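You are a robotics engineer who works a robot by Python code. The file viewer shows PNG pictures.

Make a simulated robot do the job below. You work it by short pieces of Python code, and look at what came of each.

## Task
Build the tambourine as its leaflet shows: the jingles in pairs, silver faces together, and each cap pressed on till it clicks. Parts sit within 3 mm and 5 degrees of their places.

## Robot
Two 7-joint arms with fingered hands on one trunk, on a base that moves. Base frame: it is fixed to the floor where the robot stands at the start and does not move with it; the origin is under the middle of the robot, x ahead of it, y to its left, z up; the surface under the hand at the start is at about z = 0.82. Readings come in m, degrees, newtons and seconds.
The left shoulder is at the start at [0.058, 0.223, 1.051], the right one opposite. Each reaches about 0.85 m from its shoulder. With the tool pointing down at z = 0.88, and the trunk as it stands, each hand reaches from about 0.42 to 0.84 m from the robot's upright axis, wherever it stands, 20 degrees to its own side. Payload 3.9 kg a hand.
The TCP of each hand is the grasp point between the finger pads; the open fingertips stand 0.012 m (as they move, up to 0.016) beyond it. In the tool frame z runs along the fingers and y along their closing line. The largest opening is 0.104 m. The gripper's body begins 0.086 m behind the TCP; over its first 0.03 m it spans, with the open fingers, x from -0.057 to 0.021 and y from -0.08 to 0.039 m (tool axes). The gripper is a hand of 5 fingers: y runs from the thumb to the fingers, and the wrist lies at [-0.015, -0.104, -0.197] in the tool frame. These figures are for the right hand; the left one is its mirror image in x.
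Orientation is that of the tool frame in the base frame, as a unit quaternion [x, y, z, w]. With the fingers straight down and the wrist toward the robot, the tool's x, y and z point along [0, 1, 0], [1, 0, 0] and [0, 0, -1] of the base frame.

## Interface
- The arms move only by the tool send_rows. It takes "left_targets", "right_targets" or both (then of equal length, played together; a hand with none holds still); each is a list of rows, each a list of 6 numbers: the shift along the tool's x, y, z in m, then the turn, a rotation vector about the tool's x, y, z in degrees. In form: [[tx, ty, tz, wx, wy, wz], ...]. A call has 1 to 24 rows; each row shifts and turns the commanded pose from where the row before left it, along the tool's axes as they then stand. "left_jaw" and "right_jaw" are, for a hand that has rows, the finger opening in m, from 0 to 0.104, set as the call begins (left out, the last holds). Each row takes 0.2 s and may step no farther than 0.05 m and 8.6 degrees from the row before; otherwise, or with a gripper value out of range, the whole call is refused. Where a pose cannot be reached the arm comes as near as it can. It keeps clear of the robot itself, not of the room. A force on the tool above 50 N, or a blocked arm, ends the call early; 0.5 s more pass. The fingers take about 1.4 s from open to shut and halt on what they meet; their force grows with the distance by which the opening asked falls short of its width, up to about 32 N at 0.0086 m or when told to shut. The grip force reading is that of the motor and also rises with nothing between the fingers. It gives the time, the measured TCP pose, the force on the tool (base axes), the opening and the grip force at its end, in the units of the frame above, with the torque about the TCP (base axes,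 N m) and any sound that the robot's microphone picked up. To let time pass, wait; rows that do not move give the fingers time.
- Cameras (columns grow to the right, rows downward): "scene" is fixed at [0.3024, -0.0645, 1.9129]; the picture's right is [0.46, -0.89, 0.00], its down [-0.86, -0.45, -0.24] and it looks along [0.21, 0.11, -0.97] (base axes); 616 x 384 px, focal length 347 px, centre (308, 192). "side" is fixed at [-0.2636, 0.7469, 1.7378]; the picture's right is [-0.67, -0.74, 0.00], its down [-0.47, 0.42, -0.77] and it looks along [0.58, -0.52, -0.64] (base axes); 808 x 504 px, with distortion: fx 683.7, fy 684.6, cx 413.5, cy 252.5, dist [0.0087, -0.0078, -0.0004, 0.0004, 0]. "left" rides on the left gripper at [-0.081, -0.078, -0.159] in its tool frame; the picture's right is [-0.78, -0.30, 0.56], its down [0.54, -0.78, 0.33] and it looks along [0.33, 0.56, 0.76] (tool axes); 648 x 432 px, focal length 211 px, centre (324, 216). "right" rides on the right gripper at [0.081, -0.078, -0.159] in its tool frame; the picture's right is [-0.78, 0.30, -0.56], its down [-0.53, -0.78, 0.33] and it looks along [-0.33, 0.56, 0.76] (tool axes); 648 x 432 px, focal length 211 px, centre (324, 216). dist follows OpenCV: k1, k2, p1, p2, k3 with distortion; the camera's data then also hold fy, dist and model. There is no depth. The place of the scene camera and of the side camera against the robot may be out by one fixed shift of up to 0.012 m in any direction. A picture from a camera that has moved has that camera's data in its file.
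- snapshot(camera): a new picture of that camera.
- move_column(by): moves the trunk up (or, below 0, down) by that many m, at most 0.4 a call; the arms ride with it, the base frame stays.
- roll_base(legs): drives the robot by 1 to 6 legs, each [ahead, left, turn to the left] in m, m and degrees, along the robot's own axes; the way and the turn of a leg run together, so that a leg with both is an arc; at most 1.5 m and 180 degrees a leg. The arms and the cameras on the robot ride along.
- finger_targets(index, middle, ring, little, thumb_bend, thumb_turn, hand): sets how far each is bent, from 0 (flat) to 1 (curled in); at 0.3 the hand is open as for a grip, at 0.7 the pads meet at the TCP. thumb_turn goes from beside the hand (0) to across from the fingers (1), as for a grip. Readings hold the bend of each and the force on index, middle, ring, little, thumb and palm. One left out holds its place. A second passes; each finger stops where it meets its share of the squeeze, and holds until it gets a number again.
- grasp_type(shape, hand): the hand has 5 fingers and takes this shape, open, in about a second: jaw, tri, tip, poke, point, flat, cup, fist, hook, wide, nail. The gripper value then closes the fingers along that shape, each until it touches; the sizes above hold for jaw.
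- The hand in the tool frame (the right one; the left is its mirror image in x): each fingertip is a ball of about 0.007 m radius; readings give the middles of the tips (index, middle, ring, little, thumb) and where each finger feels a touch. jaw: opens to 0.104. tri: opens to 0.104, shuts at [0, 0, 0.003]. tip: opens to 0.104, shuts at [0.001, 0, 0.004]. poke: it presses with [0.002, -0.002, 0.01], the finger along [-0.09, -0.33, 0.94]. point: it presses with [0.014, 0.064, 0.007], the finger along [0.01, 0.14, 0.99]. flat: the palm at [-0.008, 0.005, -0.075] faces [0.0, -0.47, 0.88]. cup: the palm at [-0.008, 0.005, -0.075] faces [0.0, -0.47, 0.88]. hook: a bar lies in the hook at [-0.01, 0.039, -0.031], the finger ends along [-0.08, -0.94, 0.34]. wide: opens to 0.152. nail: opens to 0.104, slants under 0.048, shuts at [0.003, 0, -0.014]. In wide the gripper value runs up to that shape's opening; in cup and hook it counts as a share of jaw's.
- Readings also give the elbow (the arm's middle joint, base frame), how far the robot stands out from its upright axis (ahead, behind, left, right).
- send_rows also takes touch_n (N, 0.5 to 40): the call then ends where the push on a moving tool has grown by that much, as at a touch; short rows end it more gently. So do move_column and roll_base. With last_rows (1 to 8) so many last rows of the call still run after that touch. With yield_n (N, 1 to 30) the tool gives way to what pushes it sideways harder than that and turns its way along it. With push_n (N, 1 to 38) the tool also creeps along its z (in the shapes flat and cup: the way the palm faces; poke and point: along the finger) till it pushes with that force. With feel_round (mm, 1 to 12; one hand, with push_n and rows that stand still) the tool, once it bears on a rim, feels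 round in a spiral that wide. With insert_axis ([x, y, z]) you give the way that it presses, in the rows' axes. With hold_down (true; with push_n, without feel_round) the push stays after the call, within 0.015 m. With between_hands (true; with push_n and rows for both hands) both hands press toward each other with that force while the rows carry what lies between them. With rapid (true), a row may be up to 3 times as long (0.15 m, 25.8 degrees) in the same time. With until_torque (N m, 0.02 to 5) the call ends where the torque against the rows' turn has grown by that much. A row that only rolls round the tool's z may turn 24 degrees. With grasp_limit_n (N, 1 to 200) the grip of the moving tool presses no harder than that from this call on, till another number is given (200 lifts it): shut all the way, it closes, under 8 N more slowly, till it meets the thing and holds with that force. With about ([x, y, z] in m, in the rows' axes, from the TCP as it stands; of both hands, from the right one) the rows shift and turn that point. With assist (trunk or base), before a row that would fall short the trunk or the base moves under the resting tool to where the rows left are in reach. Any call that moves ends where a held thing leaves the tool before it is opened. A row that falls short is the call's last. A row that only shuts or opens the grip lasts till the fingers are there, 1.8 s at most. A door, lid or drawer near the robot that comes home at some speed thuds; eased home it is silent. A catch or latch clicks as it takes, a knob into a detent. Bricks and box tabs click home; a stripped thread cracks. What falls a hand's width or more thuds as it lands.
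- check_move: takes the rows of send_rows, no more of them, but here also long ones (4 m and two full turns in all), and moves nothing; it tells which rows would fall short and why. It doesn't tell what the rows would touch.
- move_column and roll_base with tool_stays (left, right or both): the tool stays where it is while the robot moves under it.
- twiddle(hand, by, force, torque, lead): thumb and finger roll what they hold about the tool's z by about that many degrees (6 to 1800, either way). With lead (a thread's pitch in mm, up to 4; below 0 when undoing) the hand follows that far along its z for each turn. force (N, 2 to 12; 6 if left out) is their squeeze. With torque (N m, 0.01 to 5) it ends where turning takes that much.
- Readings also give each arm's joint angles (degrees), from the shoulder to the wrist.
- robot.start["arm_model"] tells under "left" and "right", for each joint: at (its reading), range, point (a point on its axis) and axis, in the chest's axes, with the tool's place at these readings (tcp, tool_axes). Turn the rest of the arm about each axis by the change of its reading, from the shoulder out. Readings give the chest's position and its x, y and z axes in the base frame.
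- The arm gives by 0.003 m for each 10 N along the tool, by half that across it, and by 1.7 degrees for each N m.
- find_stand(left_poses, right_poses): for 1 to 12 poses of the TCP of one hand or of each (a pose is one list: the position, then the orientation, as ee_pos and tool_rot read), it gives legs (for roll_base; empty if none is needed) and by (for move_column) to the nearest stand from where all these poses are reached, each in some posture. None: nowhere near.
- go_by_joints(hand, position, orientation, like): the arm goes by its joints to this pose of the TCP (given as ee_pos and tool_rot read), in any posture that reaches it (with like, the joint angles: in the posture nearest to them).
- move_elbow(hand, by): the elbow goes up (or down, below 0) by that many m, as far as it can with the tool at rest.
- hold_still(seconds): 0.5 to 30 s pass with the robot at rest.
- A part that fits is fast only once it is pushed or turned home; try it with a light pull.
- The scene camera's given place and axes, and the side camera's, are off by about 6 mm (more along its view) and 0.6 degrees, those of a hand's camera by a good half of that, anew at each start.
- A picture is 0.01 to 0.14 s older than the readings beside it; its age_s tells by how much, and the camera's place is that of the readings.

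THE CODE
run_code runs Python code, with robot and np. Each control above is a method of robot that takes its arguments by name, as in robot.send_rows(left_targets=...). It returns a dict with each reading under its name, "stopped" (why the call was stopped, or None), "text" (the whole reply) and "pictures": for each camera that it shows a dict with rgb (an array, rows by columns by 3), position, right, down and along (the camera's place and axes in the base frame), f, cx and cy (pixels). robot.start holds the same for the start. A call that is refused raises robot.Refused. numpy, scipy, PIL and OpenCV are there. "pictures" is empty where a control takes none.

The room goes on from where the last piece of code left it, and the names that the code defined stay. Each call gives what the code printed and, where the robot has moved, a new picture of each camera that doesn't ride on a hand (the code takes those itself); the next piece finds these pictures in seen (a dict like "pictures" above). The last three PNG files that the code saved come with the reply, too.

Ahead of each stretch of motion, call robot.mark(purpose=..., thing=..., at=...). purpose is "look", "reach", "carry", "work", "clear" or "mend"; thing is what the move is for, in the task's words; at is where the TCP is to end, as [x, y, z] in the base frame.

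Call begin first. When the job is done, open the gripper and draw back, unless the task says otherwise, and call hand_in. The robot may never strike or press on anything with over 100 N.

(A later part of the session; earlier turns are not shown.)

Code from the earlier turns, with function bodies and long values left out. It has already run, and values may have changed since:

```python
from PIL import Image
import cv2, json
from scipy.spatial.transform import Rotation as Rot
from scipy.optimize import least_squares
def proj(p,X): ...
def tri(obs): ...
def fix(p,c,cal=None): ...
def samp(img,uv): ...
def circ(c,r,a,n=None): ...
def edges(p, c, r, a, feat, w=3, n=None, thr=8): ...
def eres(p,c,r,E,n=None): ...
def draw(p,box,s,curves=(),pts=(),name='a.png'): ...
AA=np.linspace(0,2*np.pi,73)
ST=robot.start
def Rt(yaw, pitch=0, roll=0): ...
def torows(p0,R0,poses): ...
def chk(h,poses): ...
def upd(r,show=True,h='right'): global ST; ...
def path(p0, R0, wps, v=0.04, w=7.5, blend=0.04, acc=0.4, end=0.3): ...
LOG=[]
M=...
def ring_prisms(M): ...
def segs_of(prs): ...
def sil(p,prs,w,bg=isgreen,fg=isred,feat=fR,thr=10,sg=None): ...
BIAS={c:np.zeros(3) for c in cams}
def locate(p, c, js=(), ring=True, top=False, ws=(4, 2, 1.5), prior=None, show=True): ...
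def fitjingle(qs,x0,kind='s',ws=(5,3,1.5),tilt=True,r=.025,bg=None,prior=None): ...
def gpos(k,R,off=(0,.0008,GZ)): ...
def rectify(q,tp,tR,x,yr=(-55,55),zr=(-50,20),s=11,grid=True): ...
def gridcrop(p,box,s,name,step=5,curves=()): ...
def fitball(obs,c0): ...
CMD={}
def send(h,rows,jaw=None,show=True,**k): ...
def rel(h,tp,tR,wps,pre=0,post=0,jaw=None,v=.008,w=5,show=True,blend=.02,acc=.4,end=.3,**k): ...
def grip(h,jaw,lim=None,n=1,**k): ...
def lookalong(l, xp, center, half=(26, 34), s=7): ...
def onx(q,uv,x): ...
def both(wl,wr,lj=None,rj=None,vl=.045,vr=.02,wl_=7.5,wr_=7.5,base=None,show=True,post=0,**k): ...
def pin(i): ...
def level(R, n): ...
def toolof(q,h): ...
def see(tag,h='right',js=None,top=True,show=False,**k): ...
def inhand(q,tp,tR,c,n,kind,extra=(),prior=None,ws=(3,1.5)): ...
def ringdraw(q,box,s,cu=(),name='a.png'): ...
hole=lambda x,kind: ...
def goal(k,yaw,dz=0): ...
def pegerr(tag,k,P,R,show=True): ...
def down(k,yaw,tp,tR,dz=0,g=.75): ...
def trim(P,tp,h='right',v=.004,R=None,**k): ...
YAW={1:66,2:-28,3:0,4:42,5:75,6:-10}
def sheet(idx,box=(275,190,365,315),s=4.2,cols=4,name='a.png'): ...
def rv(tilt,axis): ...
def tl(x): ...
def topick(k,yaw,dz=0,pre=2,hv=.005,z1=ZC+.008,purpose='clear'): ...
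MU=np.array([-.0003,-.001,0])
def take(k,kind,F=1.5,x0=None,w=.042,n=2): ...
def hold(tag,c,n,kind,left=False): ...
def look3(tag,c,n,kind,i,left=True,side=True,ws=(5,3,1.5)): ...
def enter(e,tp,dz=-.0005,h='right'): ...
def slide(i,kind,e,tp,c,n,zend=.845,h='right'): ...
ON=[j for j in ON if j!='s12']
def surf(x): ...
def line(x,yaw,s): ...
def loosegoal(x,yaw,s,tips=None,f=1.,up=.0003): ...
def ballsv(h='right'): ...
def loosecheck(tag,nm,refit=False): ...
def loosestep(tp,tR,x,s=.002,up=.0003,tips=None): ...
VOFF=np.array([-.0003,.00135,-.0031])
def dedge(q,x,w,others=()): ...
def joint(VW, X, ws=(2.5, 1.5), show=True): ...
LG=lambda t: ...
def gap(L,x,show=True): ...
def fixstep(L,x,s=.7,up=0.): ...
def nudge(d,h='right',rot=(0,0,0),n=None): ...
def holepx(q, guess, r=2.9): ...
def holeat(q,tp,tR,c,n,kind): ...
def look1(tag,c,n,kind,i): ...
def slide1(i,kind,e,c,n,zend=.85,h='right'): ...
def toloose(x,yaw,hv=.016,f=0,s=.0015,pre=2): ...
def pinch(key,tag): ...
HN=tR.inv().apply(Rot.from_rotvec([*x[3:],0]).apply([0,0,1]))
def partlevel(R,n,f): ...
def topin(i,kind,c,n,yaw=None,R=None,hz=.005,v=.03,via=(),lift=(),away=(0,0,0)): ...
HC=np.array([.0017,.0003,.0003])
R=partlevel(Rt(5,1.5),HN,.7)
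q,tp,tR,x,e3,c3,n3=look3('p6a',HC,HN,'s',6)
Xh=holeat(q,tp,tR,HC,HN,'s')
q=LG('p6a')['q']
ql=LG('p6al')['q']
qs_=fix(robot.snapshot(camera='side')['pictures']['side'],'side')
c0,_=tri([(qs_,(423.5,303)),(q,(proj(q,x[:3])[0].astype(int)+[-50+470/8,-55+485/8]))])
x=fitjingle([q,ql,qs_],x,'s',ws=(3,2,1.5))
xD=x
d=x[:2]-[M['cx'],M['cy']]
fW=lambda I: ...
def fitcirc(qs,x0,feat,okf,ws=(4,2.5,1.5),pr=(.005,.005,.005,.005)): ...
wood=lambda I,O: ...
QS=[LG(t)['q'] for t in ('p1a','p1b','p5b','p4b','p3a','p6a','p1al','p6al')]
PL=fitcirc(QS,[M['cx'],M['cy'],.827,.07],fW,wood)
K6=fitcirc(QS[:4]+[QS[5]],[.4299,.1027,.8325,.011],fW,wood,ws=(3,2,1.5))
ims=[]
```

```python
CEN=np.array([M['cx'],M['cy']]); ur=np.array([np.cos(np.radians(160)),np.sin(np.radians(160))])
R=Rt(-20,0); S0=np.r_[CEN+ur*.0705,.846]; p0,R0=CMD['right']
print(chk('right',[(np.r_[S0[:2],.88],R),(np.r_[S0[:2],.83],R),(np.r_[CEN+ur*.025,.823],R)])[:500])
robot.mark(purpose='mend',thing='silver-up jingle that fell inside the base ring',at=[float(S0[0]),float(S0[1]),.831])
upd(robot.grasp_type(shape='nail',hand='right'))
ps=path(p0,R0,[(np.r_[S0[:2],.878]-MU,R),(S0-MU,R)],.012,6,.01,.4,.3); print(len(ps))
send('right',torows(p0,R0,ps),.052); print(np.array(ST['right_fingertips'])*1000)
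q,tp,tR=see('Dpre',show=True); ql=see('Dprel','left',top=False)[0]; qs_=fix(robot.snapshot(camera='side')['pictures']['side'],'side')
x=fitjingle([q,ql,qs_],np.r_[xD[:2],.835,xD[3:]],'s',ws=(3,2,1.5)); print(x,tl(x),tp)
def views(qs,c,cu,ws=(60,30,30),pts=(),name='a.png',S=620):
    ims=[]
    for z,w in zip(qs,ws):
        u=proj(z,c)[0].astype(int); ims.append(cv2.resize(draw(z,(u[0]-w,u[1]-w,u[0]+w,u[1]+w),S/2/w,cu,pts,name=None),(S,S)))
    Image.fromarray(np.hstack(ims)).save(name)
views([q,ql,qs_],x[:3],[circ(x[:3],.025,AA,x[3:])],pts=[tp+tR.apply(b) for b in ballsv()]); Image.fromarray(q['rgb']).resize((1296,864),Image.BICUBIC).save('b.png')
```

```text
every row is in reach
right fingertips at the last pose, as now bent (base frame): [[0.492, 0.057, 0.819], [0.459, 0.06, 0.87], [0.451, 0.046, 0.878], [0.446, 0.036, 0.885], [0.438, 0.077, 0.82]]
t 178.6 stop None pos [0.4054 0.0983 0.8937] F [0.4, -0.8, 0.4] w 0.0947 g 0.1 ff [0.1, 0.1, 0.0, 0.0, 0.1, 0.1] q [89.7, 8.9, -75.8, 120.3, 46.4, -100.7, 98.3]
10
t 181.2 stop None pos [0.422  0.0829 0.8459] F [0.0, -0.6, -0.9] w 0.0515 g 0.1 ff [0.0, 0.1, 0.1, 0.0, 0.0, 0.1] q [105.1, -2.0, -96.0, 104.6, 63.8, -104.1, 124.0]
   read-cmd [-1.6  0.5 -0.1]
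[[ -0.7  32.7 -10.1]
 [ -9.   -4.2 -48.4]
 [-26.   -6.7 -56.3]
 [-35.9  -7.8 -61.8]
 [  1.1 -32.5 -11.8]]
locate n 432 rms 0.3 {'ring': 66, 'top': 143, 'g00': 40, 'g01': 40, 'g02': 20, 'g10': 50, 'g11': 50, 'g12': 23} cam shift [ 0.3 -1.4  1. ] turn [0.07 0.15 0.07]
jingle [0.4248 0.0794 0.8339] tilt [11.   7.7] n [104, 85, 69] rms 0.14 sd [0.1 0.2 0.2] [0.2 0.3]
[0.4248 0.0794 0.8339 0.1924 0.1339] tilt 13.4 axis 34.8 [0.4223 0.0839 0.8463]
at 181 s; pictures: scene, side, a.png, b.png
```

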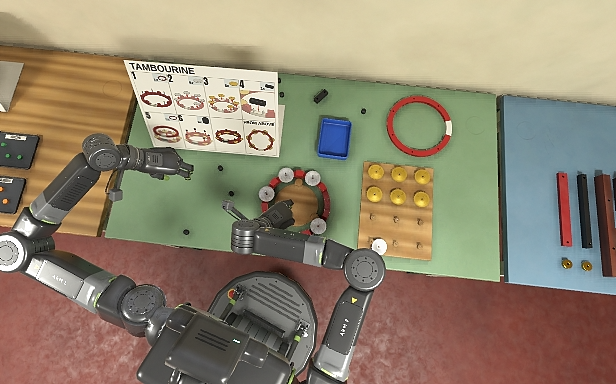

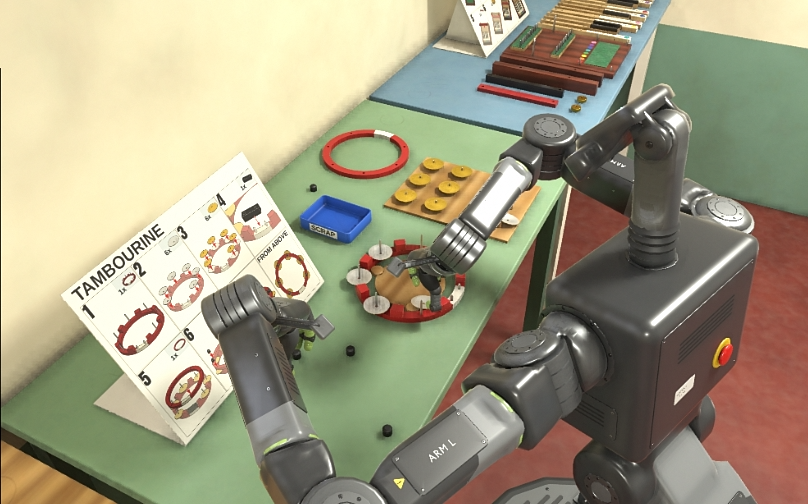

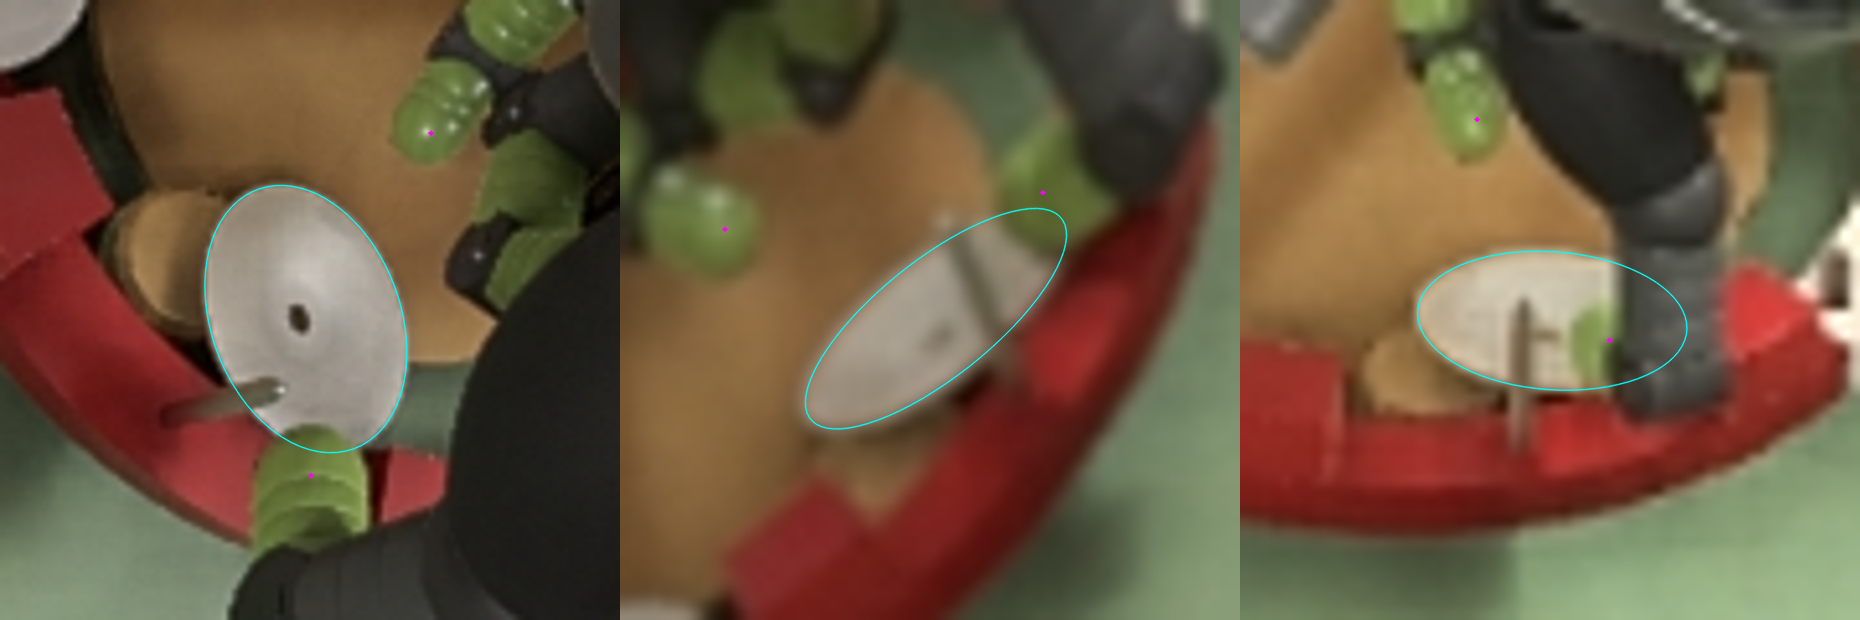

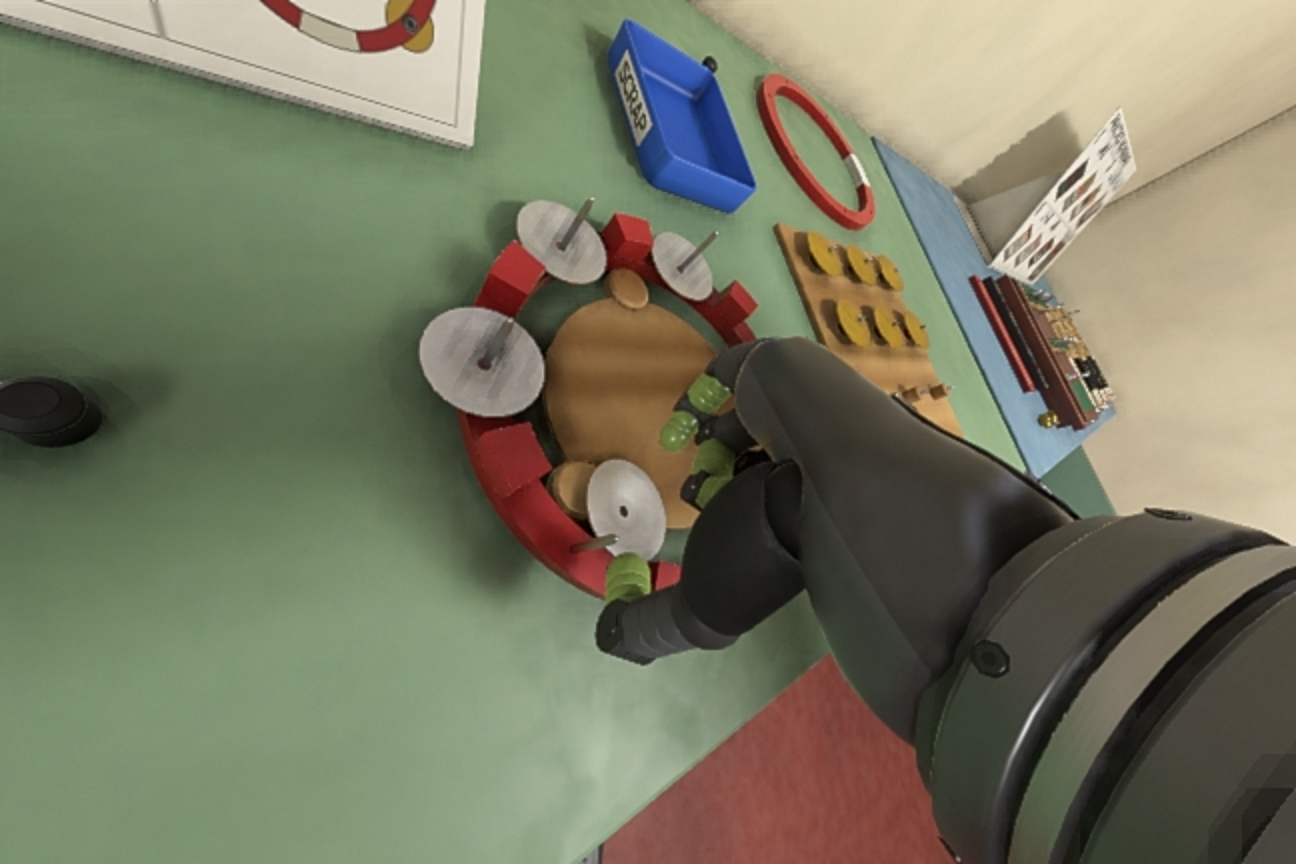

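```python
xD=x; p0,R0=CMD['right']; lat=R0.apply([-.0018,0,0])
zs=np.cumsum([.003,.004,.003,.002]+[.001]*8)
r=send('right',torows(p0,R0,[(p0+lat*min(1,z/.007)-[0,0,z],R0) for z in zs]),touch_n=1.5)
print(r.get('right_touch'),np.array(ST['right_fingertips'])[[0,4]]*1000)
q,tp,tR=see('Dtouch'); ql=see('Dtouchl','left',top=False)[0]; qs_=fix(robot.snapshot(camera='side')['pictures']['side'],'side'); print(tp,[tp+tR.apply(b) for b in ballsv()])
views([q,ql,qs_],xD[:3],[circ(xD[:3],.025,AA,xD[3:])],pts=[tp+tR.apply(b) for b in ballsv()])
```

```text
t 183.9 stop stopped in row 11 (right hand): the force on the tool changed by as much as was asked; the commanded pose now lies on the row's line, as far along as the tool got pos [0.4239 0.0829 0.8286] F [-0.2, 0.3, 0.9] w 0.0515 g 0.1 ff [0.1, 0.0, 0.0, 0.0, 0.7, 0.0] q [103.4, -1.9, -97.7, 104.5, 61.9, -103.2, 124.6]
   read-cmd [0. 0. 0.]
[None, None, None, None, [-0.003, -0.0297, -0.0034]] [[ -0.7  32.7 -10.1]
 [ -0.1 -33.9 -12. ]]
[0.4235 0.0828 0.8288] [array([0.4553, 0.0704, 0.8418]), array([0.3928, 0.0934, 0.8441])]
at 184 s; pictures: scene, side, a.png
```

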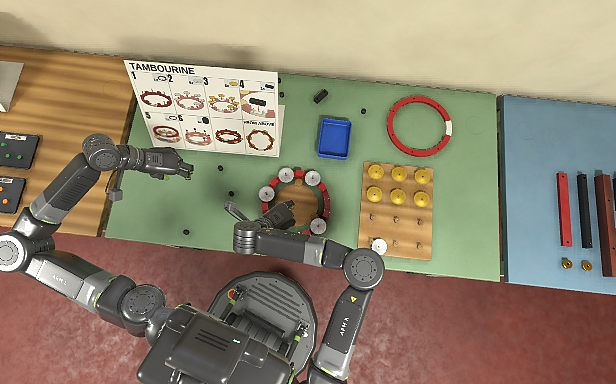

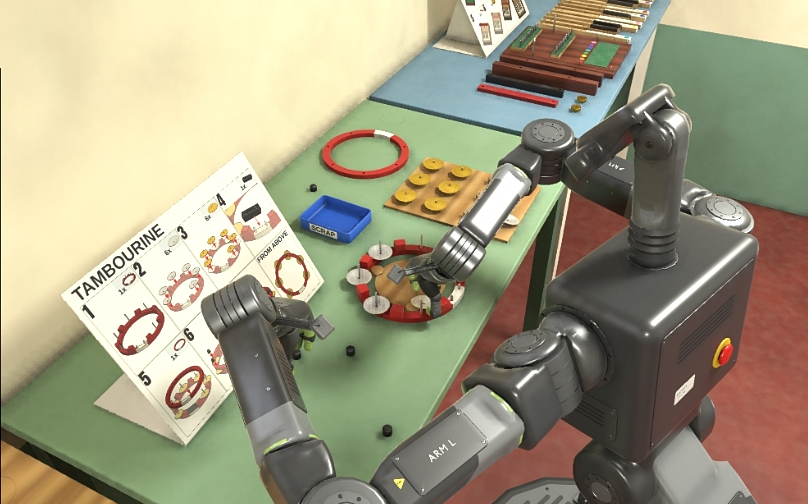

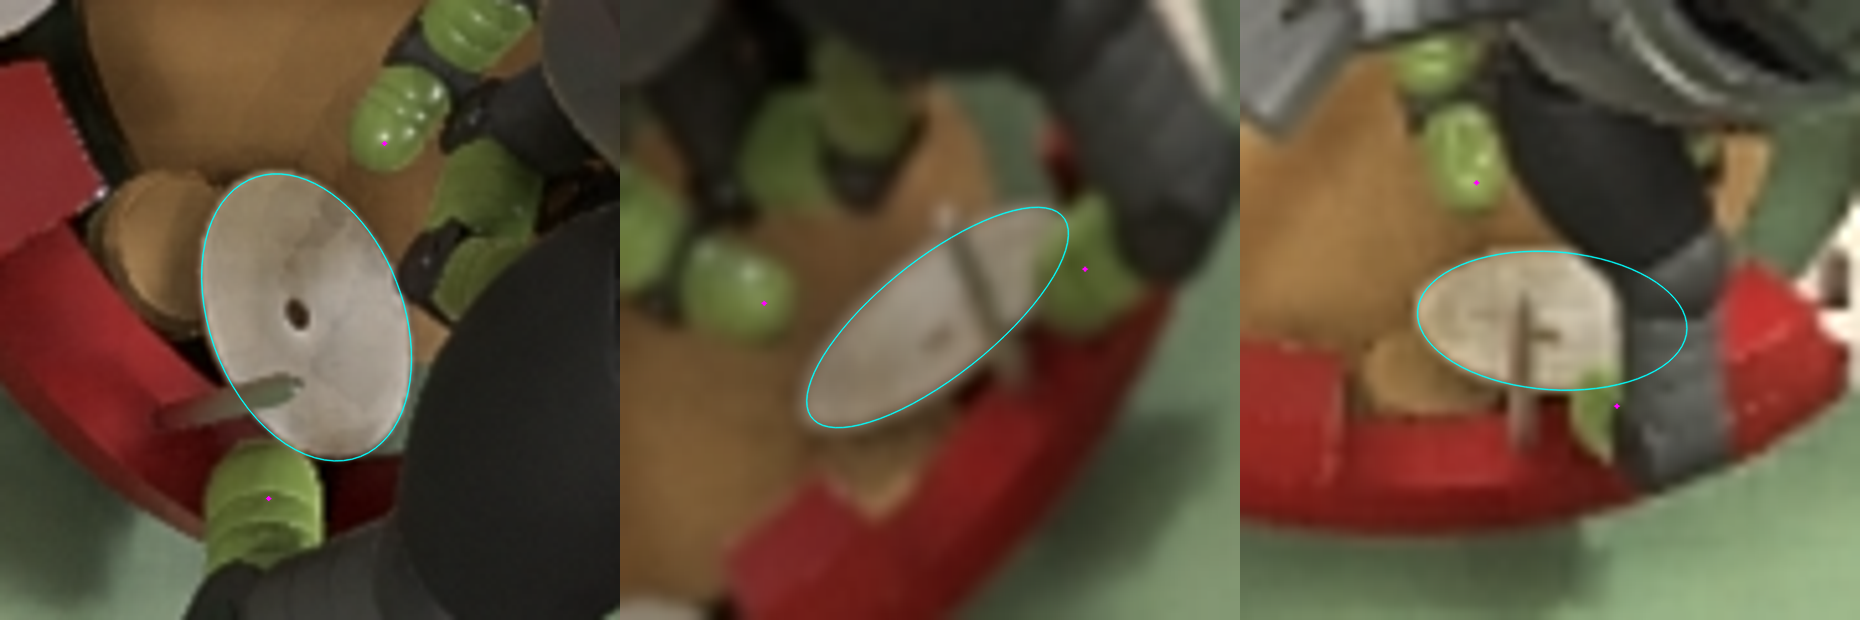

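```python
p0,R0=CMD['right']; fw=np.r_[-ur,0]; sd=R0.apply([-1,0,0])
robot.mark(purpose='mend',thing='push the fallen jingle onto the open jig plate',at=[float(v) for v in p0+fw*.045-[0,0,.0055]])
ps=[]
for s_ in (2,5,8,11,14,17,20,23,26,28):
    f=np.clip((s_-9)/13,0,1); ps.append((p0+fw*s_*.001+sd*.0015*min(1,s_/14)-[0,0,.0052*f],R0*Rot.from_rotvec([-1.5*f,0,0],degrees=True)))
r=send('right',torows(p0,R0,ps)); print(r.get('right_touch'),np.array(ST['right_fingertips'])[[0,4]]*1000)
def dlook(tag,x0):
    q,tp,tR=see(tag); ql=see(tag+'l','left',top=False)[0]; qs_=fix(robot.snapshot(camera='side')['pictures']['side'],'side')
    x=fitjingle([q],x0,'s',ws=(7,5,3),prior=np.array([.01,.01,.001,.2,.2])); x=fitjingle([q,ql,qs_],x,'s',ws=(3,2,1.5))
    c=tR.inv().apply(x[:3]-tp); n=tR.inv().apply(Rot.from_rotvec([*x[3:],0]).apply([0,0,1])); B=[tp+tR.apply(b) for b in ballsv()]
    print(x[:3],tl(x),'R',np.linalg.norm(x[:2]-CEN),'in tool',np.round(c*1000,1),np.round(n,3),'balls',np.round(np.array(ballsv())*1000,1).tolist(),'z',B[0][2],B[1][2])
    views([q,ql,qs_],x[:3],[circ(x[:3],.025,AA,x[3:])],pts=B); return q,tp,tR,x,c,n
q,tp,tR,x,HC,HN=dlook('Dpush',np.r_[xD[:2]-ur*.02,.834,0,0])
```

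```text
t 186.3 stop None pos [0.4492 0.0716 0.8247] F [0.6, -0.3, -0.8] w 0.0512 g 0.1 ff [0.1, 0.0, 0.0, 0.1, 0.3, 0.1] q [103.4, 0.0, -99.2, 102.9, 59.2, -101.3, 121.7]
   read-cmd [-0.5 -0.3  1.3]
None [[ -0.7  32.7 -10.1]
 [ -0.1 -33.9 -12. ]]
jingle [0.4431 0.07   0.8335] tilt [ 4.4 -2.6] n [74] rms 0.43 sd [0.2 0.5 0.8] [0.6 0.7]
jingle [0.4433 0.0694 0.8332] tilt [ 2.9 -3.1] n [66, 68, 32] rms 0.26 sd [0.1 0.2 0.3] [0.3 0.5]
[0.4433 0.0694 0.8332] tilt 4.3 axis -47.2 R 0.04783529929714457 in tool [-3.8 -4.5 -8.3] [-0.071 -0.008 -0.997] balls [[-1.0, 34.0, -13.2], [-0.4, -32.6, -15.1]] z 0.839100303675017 0.8392330747446515
at 186 s; pictures: scene, side, a.png
```

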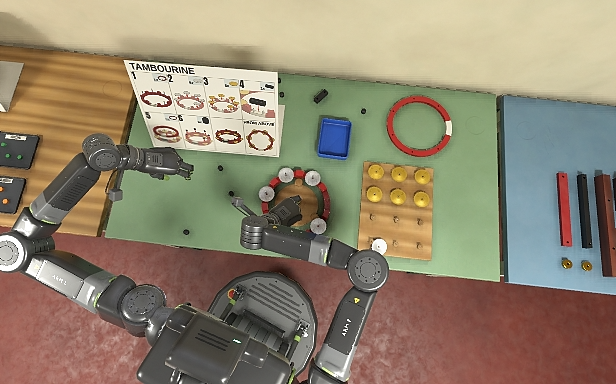

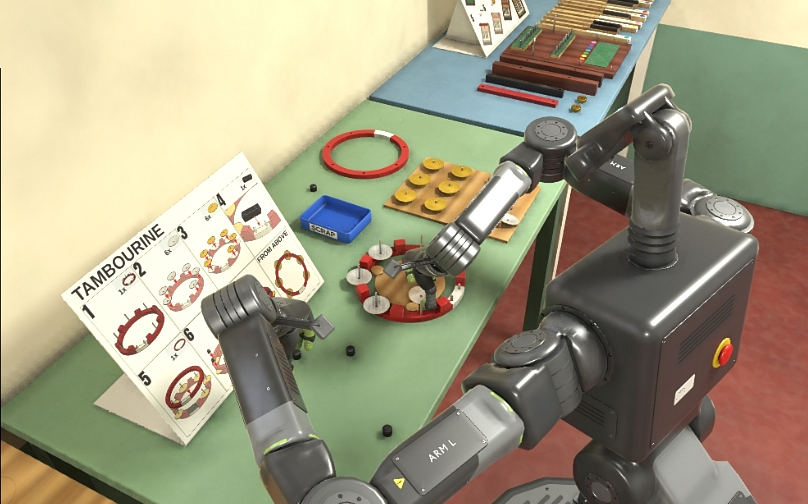

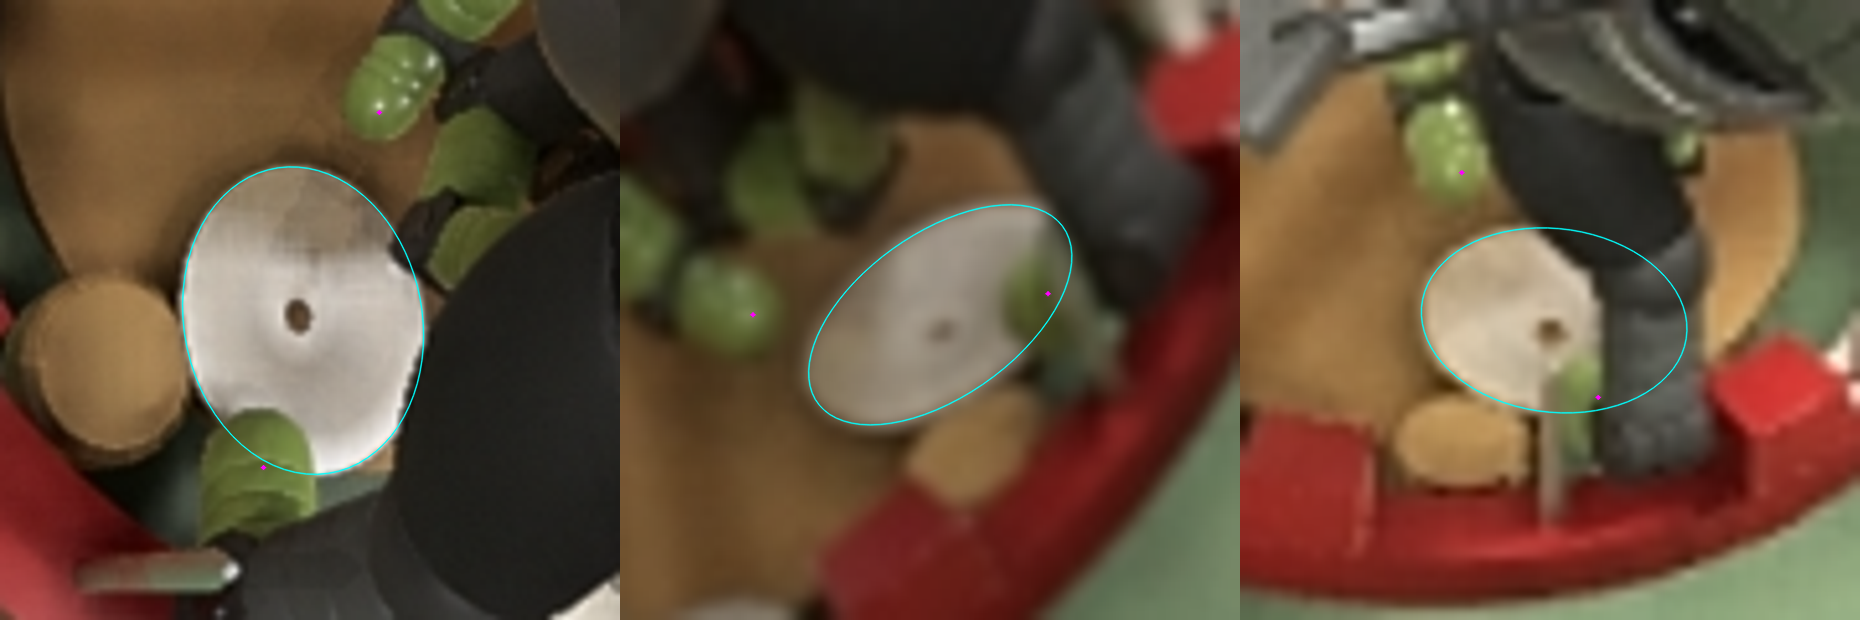

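```python
p0,R0=CMD['right']; st=R0.apply([-.003,-.0048,.0024])
send('right',torows(p0,R0,[(p0+R0.apply([-.0005,-.0025,.0002]),R0),(p0+R0.apply([-.002,-.0044,.0013]),R0),(p0+st,R0)]))
print(ST.get('right_touch'))
q,tp,tR,x,HC,HN=dlook('Dat',x*[1,1,1,0,0])
```

```text
t 187.6 stop None pos [0.4447 0.0705 0.8248] F [2.7, -0.3, 5.9] w 0.0509 g 0.0 ff [0.0, 0.0, 0.0, 0.1, 6.3, 0.0] q [103.0, 0.1, -98.9, 103.8, 59.3, -101.7, 122.7]
   read-cmd [ 0.5 -0.2  3.9]
[None, None, None, None, [-0.0002, -0.0428, -0.0096]]
jingle [0.444  0.0695 0.8324] tilt [2.3 2.3] n [75] rms 0.44 sd [0.2 0.5 0.8] [0.6 0.8]
jingle [0.4441 0.0694 0.8324] tilt [1.9 1.4] n [68, 59, 9] rms 0.27 sd [0.1 0.3 0.3] [0.3 0.6]
[0.4441 0.0694 0.8324] tilt 2.4 axis 36.5 R 0.04710153530548429 in tool [-1.6  1.1 -8. ] [-0.024  0.055 -0.998] balls [[-1.0, 34.0, -13.2], [0.7, -31.0, -15.8]] z 0.8382773238992223 0.839556892928811
at 188 s; pictures: scene, side, a.png
```

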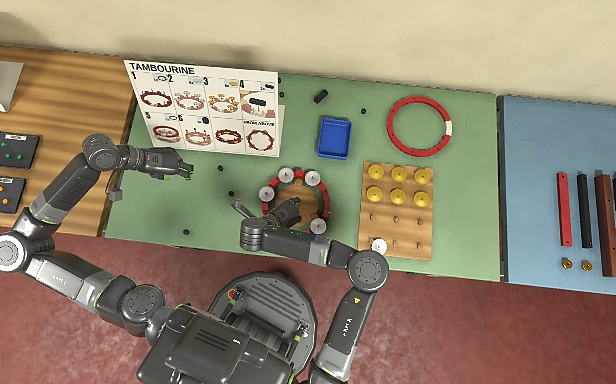

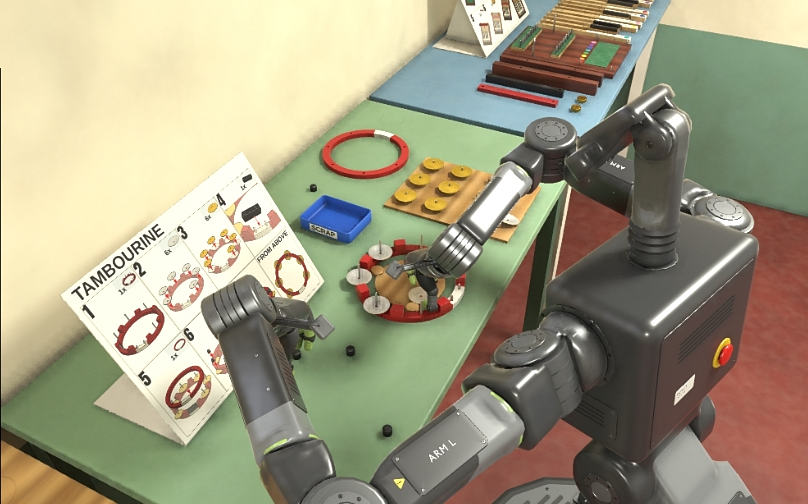

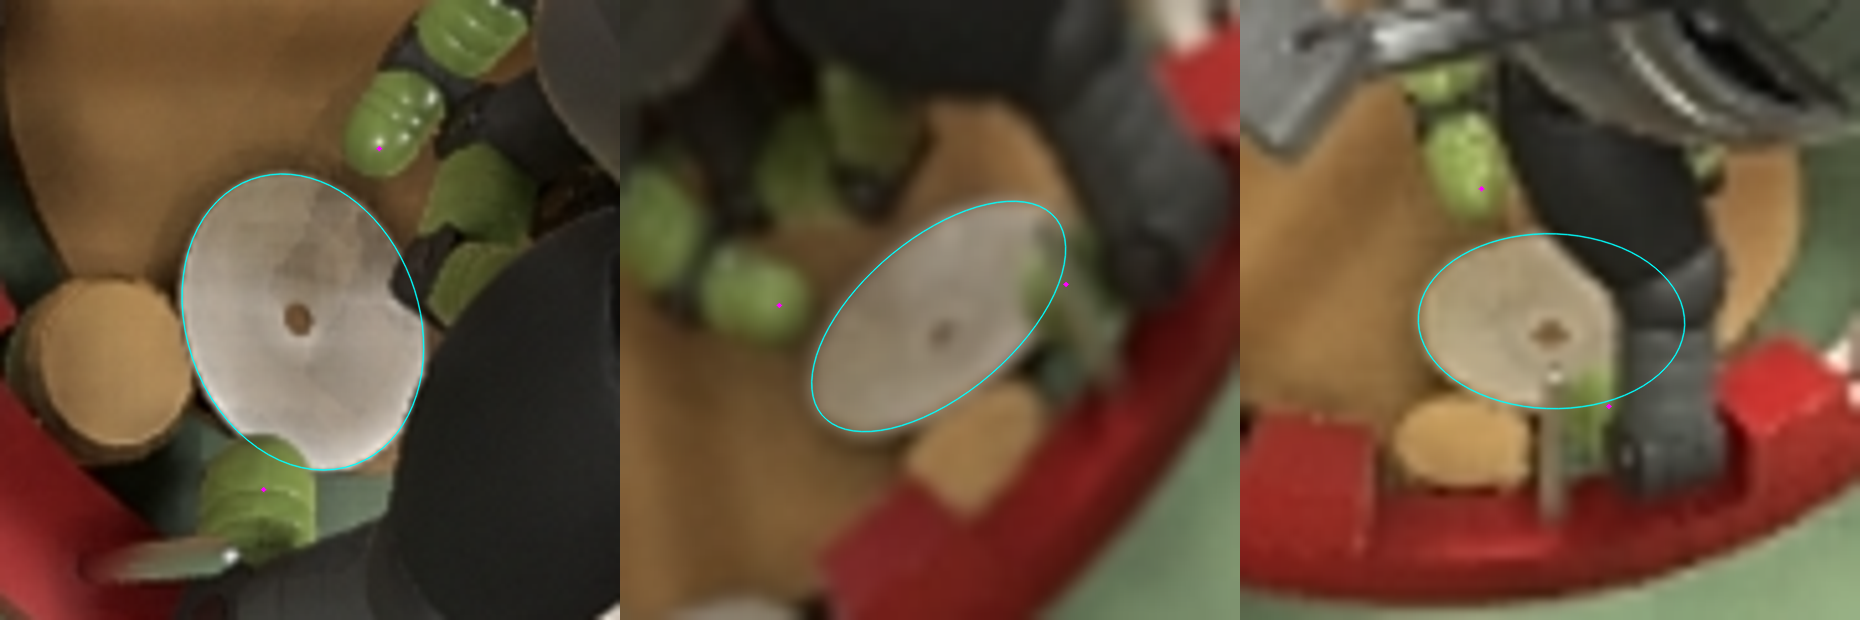

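```python
p0,R0=CMD['right']; fw=R0.apply([0,1,0]); fw[2]=0
ps=[(p0+fw*s_*.001+R0.apply([-.0007,0,0])*min(1,s_/8)+[0,0,z*.001],R0) for s_,z in ((2,1.8),(5,2),(9,1.8),(13,1.4),(17,1),(19.5,.6),(21,.4))]
r=send('right',torows(p0,R0,ps)); print(ST.get('right_touch'))
q,tp,tR,x,HC,HN=dlook('Dat2',np.r_[x[:2]+fw[:2]*.018,.833,0,0])
q_,v_=locate(LG('Dat2l')['p'],'left',(),top=False); print((np.array(LG('Dat2l')['v']['d'])-LG('Dprel')['v']['d'])*1000)
```

```text
t 189.3 stop None pos [0.4619 0.0616 0.822 ] F [0.5, -0.3, 0.3] w 0.051 g 0.0 ff [0.0, 0.1, 0.0, 0.0, 0.1, 0.1] q [103.0, 2.0, -99.4, 102.3, 58.2, -99.9, 119.8]
   read-cmd [-1.8 -1.3  0.7]
None
jingle [0.458  0.0644 0.8327] tilt [-2.6 -4.3] n [78] rms 0.4 sd [0.2 0.4 0.7] [0.6 0.9]
jingle [0.458  0.0643 0.8326] tilt [-2.4 -5.1] n [72, 56, 27] rms 0.26 sd [0.1 0.2 0.3] [0.3 0.7]
[0.458  0.0643 0.8326] tilt 5.6 axis -114.8 R 0.0323115611275173 in tool [-0.1 -3.4 -9.6] [ 0.006 -0.075 -0.997] balls [[-1.0, 34.0, -13.2], [-0.3, -32.4, -15.2]] z 0.837120602724514 0.8375588157839859
locate n 77 rms 0.31 {'ring': 77} cam shift [-0.1  2.3  1. ] turn [ 0.07 -0.12 -0.09]
[-0.2143  2.3046  0.6522  2.5221 -0.1744  0.2539]
at 189 s; pictures: scene, side, a.png
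```

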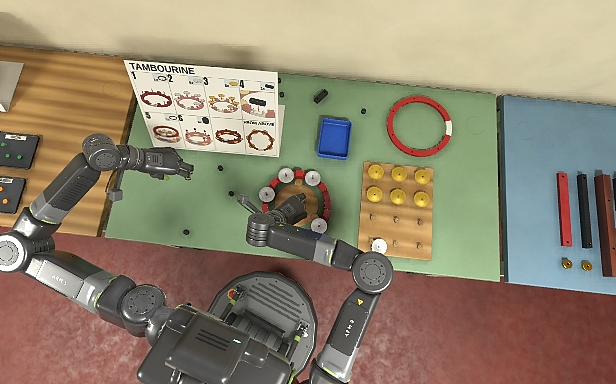

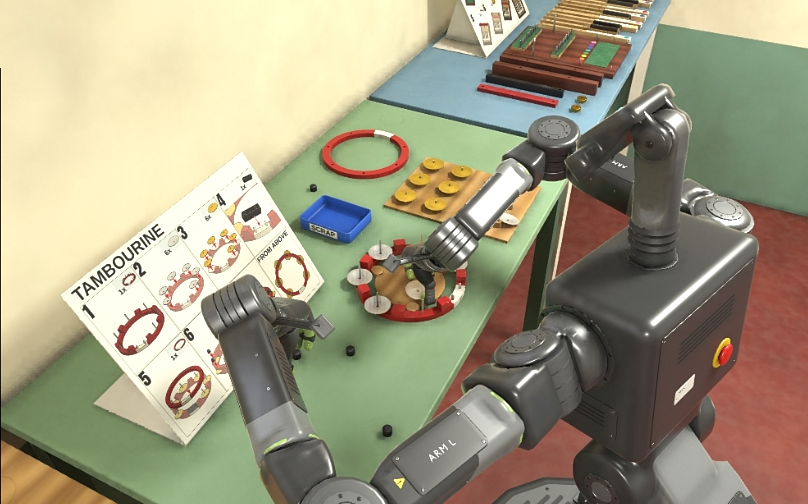

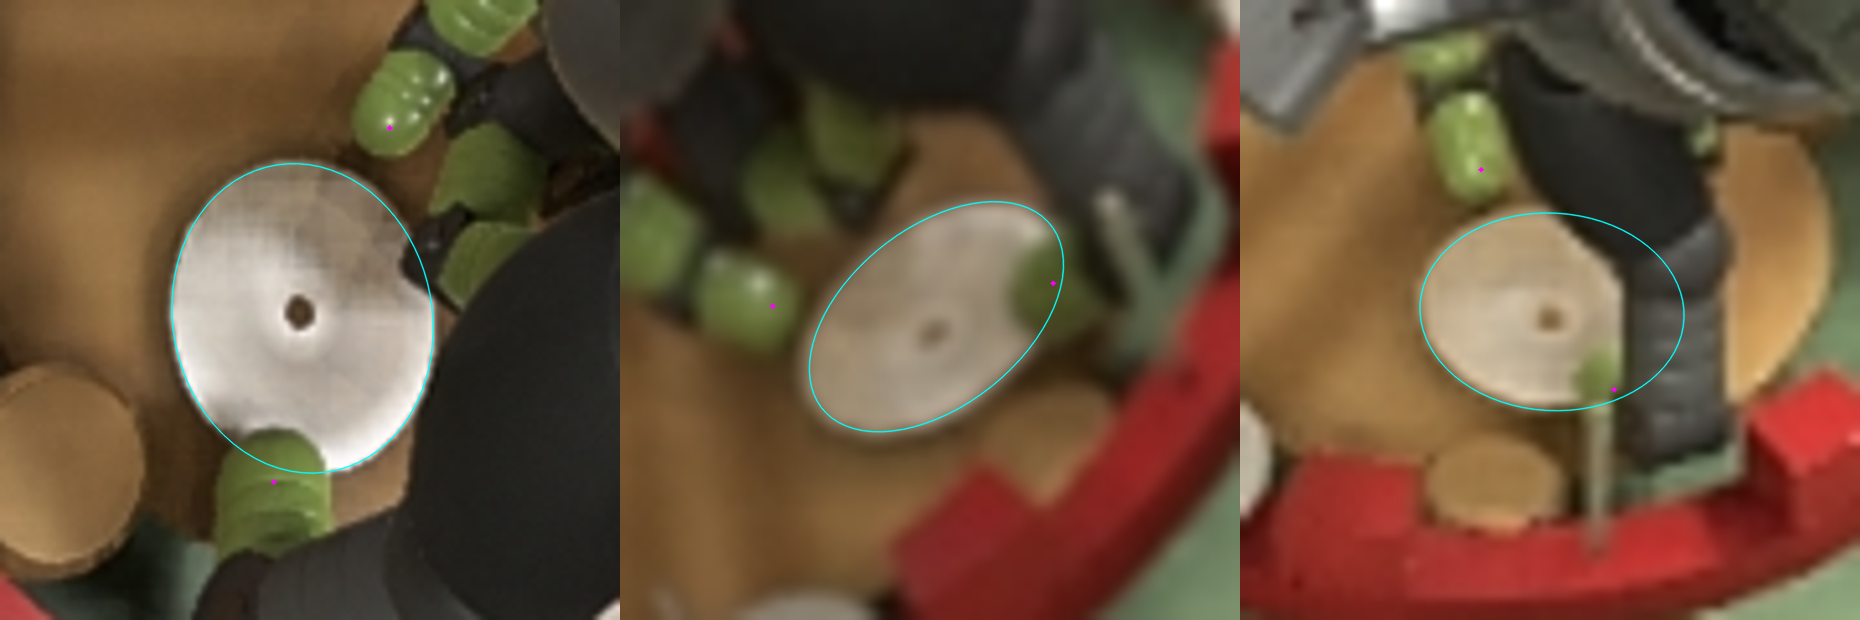

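```python
robot.mark(purpose='mend',thing='pick up the fallen jingle with the nails',at=[float(v) for v in CMD['right'][0]])
r=grip('right',.037,2.5,n=3)
q,tp,tR,x,HC,HN=dlook('Dg',x+np.r_[fw*.003,0,0])
```

```text
t 190.8 stop None pos [0.4618 0.0617 0.822 ] F [0.2, -0.2, 0.2] w 0.0371 g 0.1 ff [0.1, 0.0, 0.0, 0.1, 0.1, 0.0] q [102.9, 2.0, -99.4, 102.3, 58.2, -99.9, 119.8]
   read-cmd [-1.9 -1.2  0.7]
   tips [0.0022, 0.0264, -0.014] [-0.0092, -0.0041, -0.0471] [0.0018, -0.0258, -0.0149] []
jingle [0.4674 0.0614 0.8324] tilt [-0.5  0.1] n [53] rms 0.16 sd [0.2 0.6 1. ] [0.6 1.1]
jingle [0.4676 0.0606 0.8312] tilt [-1.   0.6] n [52, 11, 0] rms 0.17 sd [0.2 0.4 0.7] [0.5 1.2]
[0.4676 0.0606 0.8312] tilt 1.2 axis 146.8 R 0.022179689468850985 in tool [-0.5  6.9 -7.9] [ 0.017  0.028 -0.999] balls [[1.9, 27.8, -17.1], [1.5, -24.4, -18.0]] z 0.8408190812666777 0.840476055197979
at 191 s; pictures: scene, side, a.png
```

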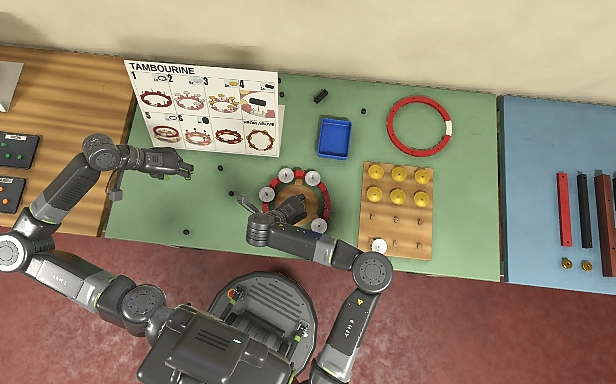

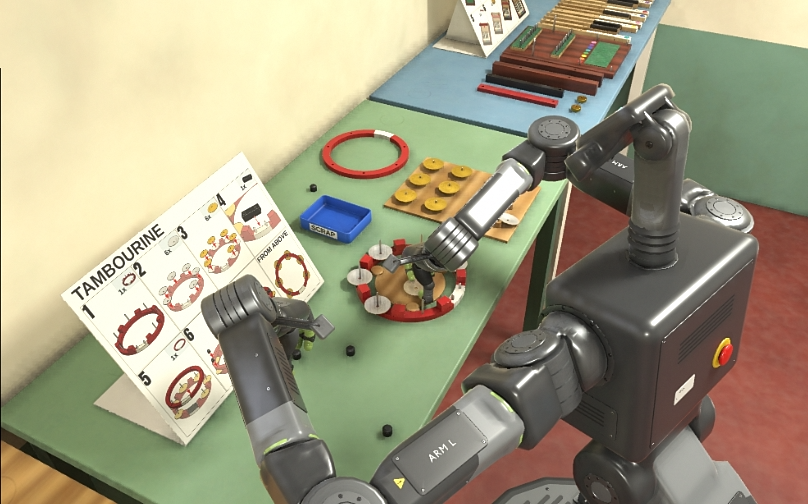

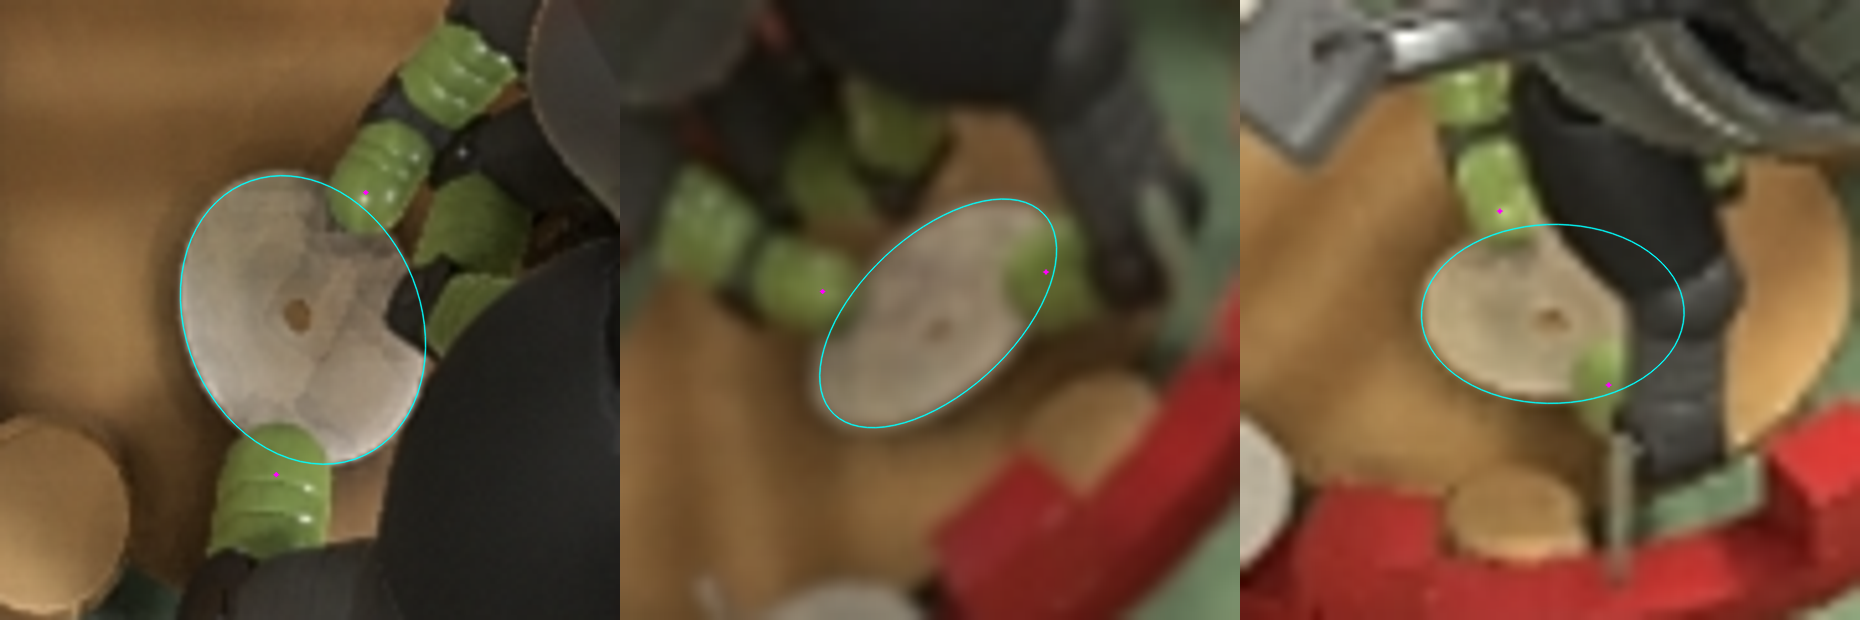

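```python
def ringfit(qs,bias,ws=(3,2,1.5),keys=('cx','cy','th')):
    m=dict(M)
    for w in ws:
        E=[sil(q_,ring_prisms(m),w) for q_ in qs]
        def f(z):
            mm=dict(m); mm.update(zip(keys,z)); S=segs_of(ring_prisms(mm)).mean(1)
            e=np.concatenate([((proj(q_,S[i])-p_)*n).sum(1)+b for q_,(i,p_,n),b in zip(qs,E,bias) if len(i)])/.35
            return np.r_[np.sign(e)*np.sqrt(2*(np.sqrt(1+e*e)-1))*.6]
        s=least_squares(f,[m[k] for k in keys],x_scale=[.001,.001,.01][:len(keys)]); m.update(zip(keys,s.x))
    print('ring shift mm',round((m['cx']-M['cx'])*1000,1),round((m['cy']-M['cy'])*1000,1),'turn',round(np.degrees(m['th']-M['th']),2),[len(e[0]) for e in E],np.round(np.sqrt(np.diag(np.linalg.inv(s.jac.T@s.jac)))*[1000,1000,57.3],2)); return m
qs_=fix(robot.snapshot(camera='side')['pictures']['side'],'side'); qc=fix(robot.snapshot(camera='scene')['pictures']['scene'],'scene')
m1=ringfit([qs_],[BIAS['side'][0]]); m2=ringfit([qc],[BIAS['scene'][0]]); m3=ringfit([qs_,qc],[BIAS['side'][0],BIAS['scene'][0]])
for t in ('Dpre','Dtouch','Dpush','Dat','Dat2','Dg'):
    qq,v=locate(LG(t)['p'],'right',ON,ring=False,top=True,show=False); print(t,end=' '); ringfit([qq],[BIAS['right'][0]])
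    print('   left',end=' '); ringfit([fix(LG(t+'l')['p'],'left')],[BIAS['left'][0]])
```

```text
ring shift mm -0.5 -1.6 turn 0.6 [95] [0.22 0.22 0.25]
ring shift mm 0.1 -1.6 turn 1.88 [105] [0.47 0.29 0.88]
ring shift mm -0.4 -1.7 turn 0.65 [95, 105] [0.18 0.16 0.25]
Dpre ring shift mm -0.7 0.8 turn -0.4 [62] [0.16 0.12 0.19]
   left ring shift mm -0.5 0.2 turn -0.31 [54] [0.33 0.36 0.56]
Dtouch ring shift mm -0.9 0.4 turn -0.24 [74] [0.14 0.1  0.18]
   left ring shift mm -0.8 0.4 turn -0.11 [61] [0.29 0.3  0.34]
Dpush ring shift mm -0.7 0.6 turn -0.29 [66] [0.11 0.09 0.15]
   left ring shift mm -0.1 0.0 turn -0.5 [65] [0.25 0.31 0.5 ]
Dat ring shift mm -1.2 1.1 turn -0.31 [65] [0.13 0.09 0.16]
   left ring shift mm -0.2 0.1 turn -0.29 [74] [0.24 0.32 0.46]
Dat2 ring shift mm -0.8 -0.2 turn 0.4 [56] [0.13 0.1  0.14]
   left ring shift mm -0.4 -1.5 turn 0.9 [74] [0.23 0.32 0.42]
Dg ring shift mm -0.6 -0.5 turn 0.46 [57] [0.12 0.1  0.14]
   left ring shift mm -0.3 -1.7 turn 1.19 [76] [0.22 0.29 0.35]
at 191 s; pictures: none, as the robot has not moved
```

```python
M0=dict(M); M['cx']-=.0001; M['cy']-=.00145; M['th']+=np.radians(.85)
p0,R0=CMD['right']
st=[(-.4,1.5,-1.5),(-.8,4,-1.8),(-1,5.2,-1),(-1,5.2,.3),(-1,5.2,1.3),(-1,5.2,2.1),(-1,5.2,2.8),(-1,5.2,3.4),(-1,5.2,4.0)]
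r=send('right',torows(p0,R0,[(p0+R0.apply(np.array(s_)*.001),R0) for s_ in st]),.050,touch_n=1.5); print(ST.get('right_touch'))
q,tp,tR,x,HC,HN=dlook('Dat3',np.r_[x[:2],.8328,0,0]); print(tp)
```

```text
t 193.2 stop stopped in row 9 (right hand): the force on the tool changed by as much as was asked; the commanded pose now lies on the row's line, as far along as the tool got pos [0.4665 0.0594 0.8189] F [0.3, -0.2, 1.0] w 0.0502 g 0.0 ff [0.0, 0.0, 0.0, 0.0, 0.7, 0.0] q [103.5, 2.2, -100.2, 101.8, 58.5, -98.7, 119.5]
   read-cmd [0. 0. 0.]
[None, None, None, None, [-0.0031, -0.0281, -0.005]]
jingle [0.4678 0.0605 0.8321] tilt [0.  0.5] n [74] rms 0.36 sd [0.2 0.5 0.8] [0.6 1. ]
jingle [0.4679 0.06   0.8314] tilt [-0.4  0.2] n [69, 26, 0] rms 0.21 sd [0.1 0.3 0.5] [0.4 0.9]
[0.4679 0.06   0.8314] tilt 0.4 axis 155.7 R 0.021785069969778702 in tool [  0.3   1.6 -11. ] [ 0.005  0.024 -1.   ] balls [[-0.1, 33.4, -14.5], [1.0, -31.4, -15.4]] z 0.8356377069646229 0.8350389688459405
[0.4666 0.0601 0.8204]
at 193 s; pictures: scene, side, a.png
```

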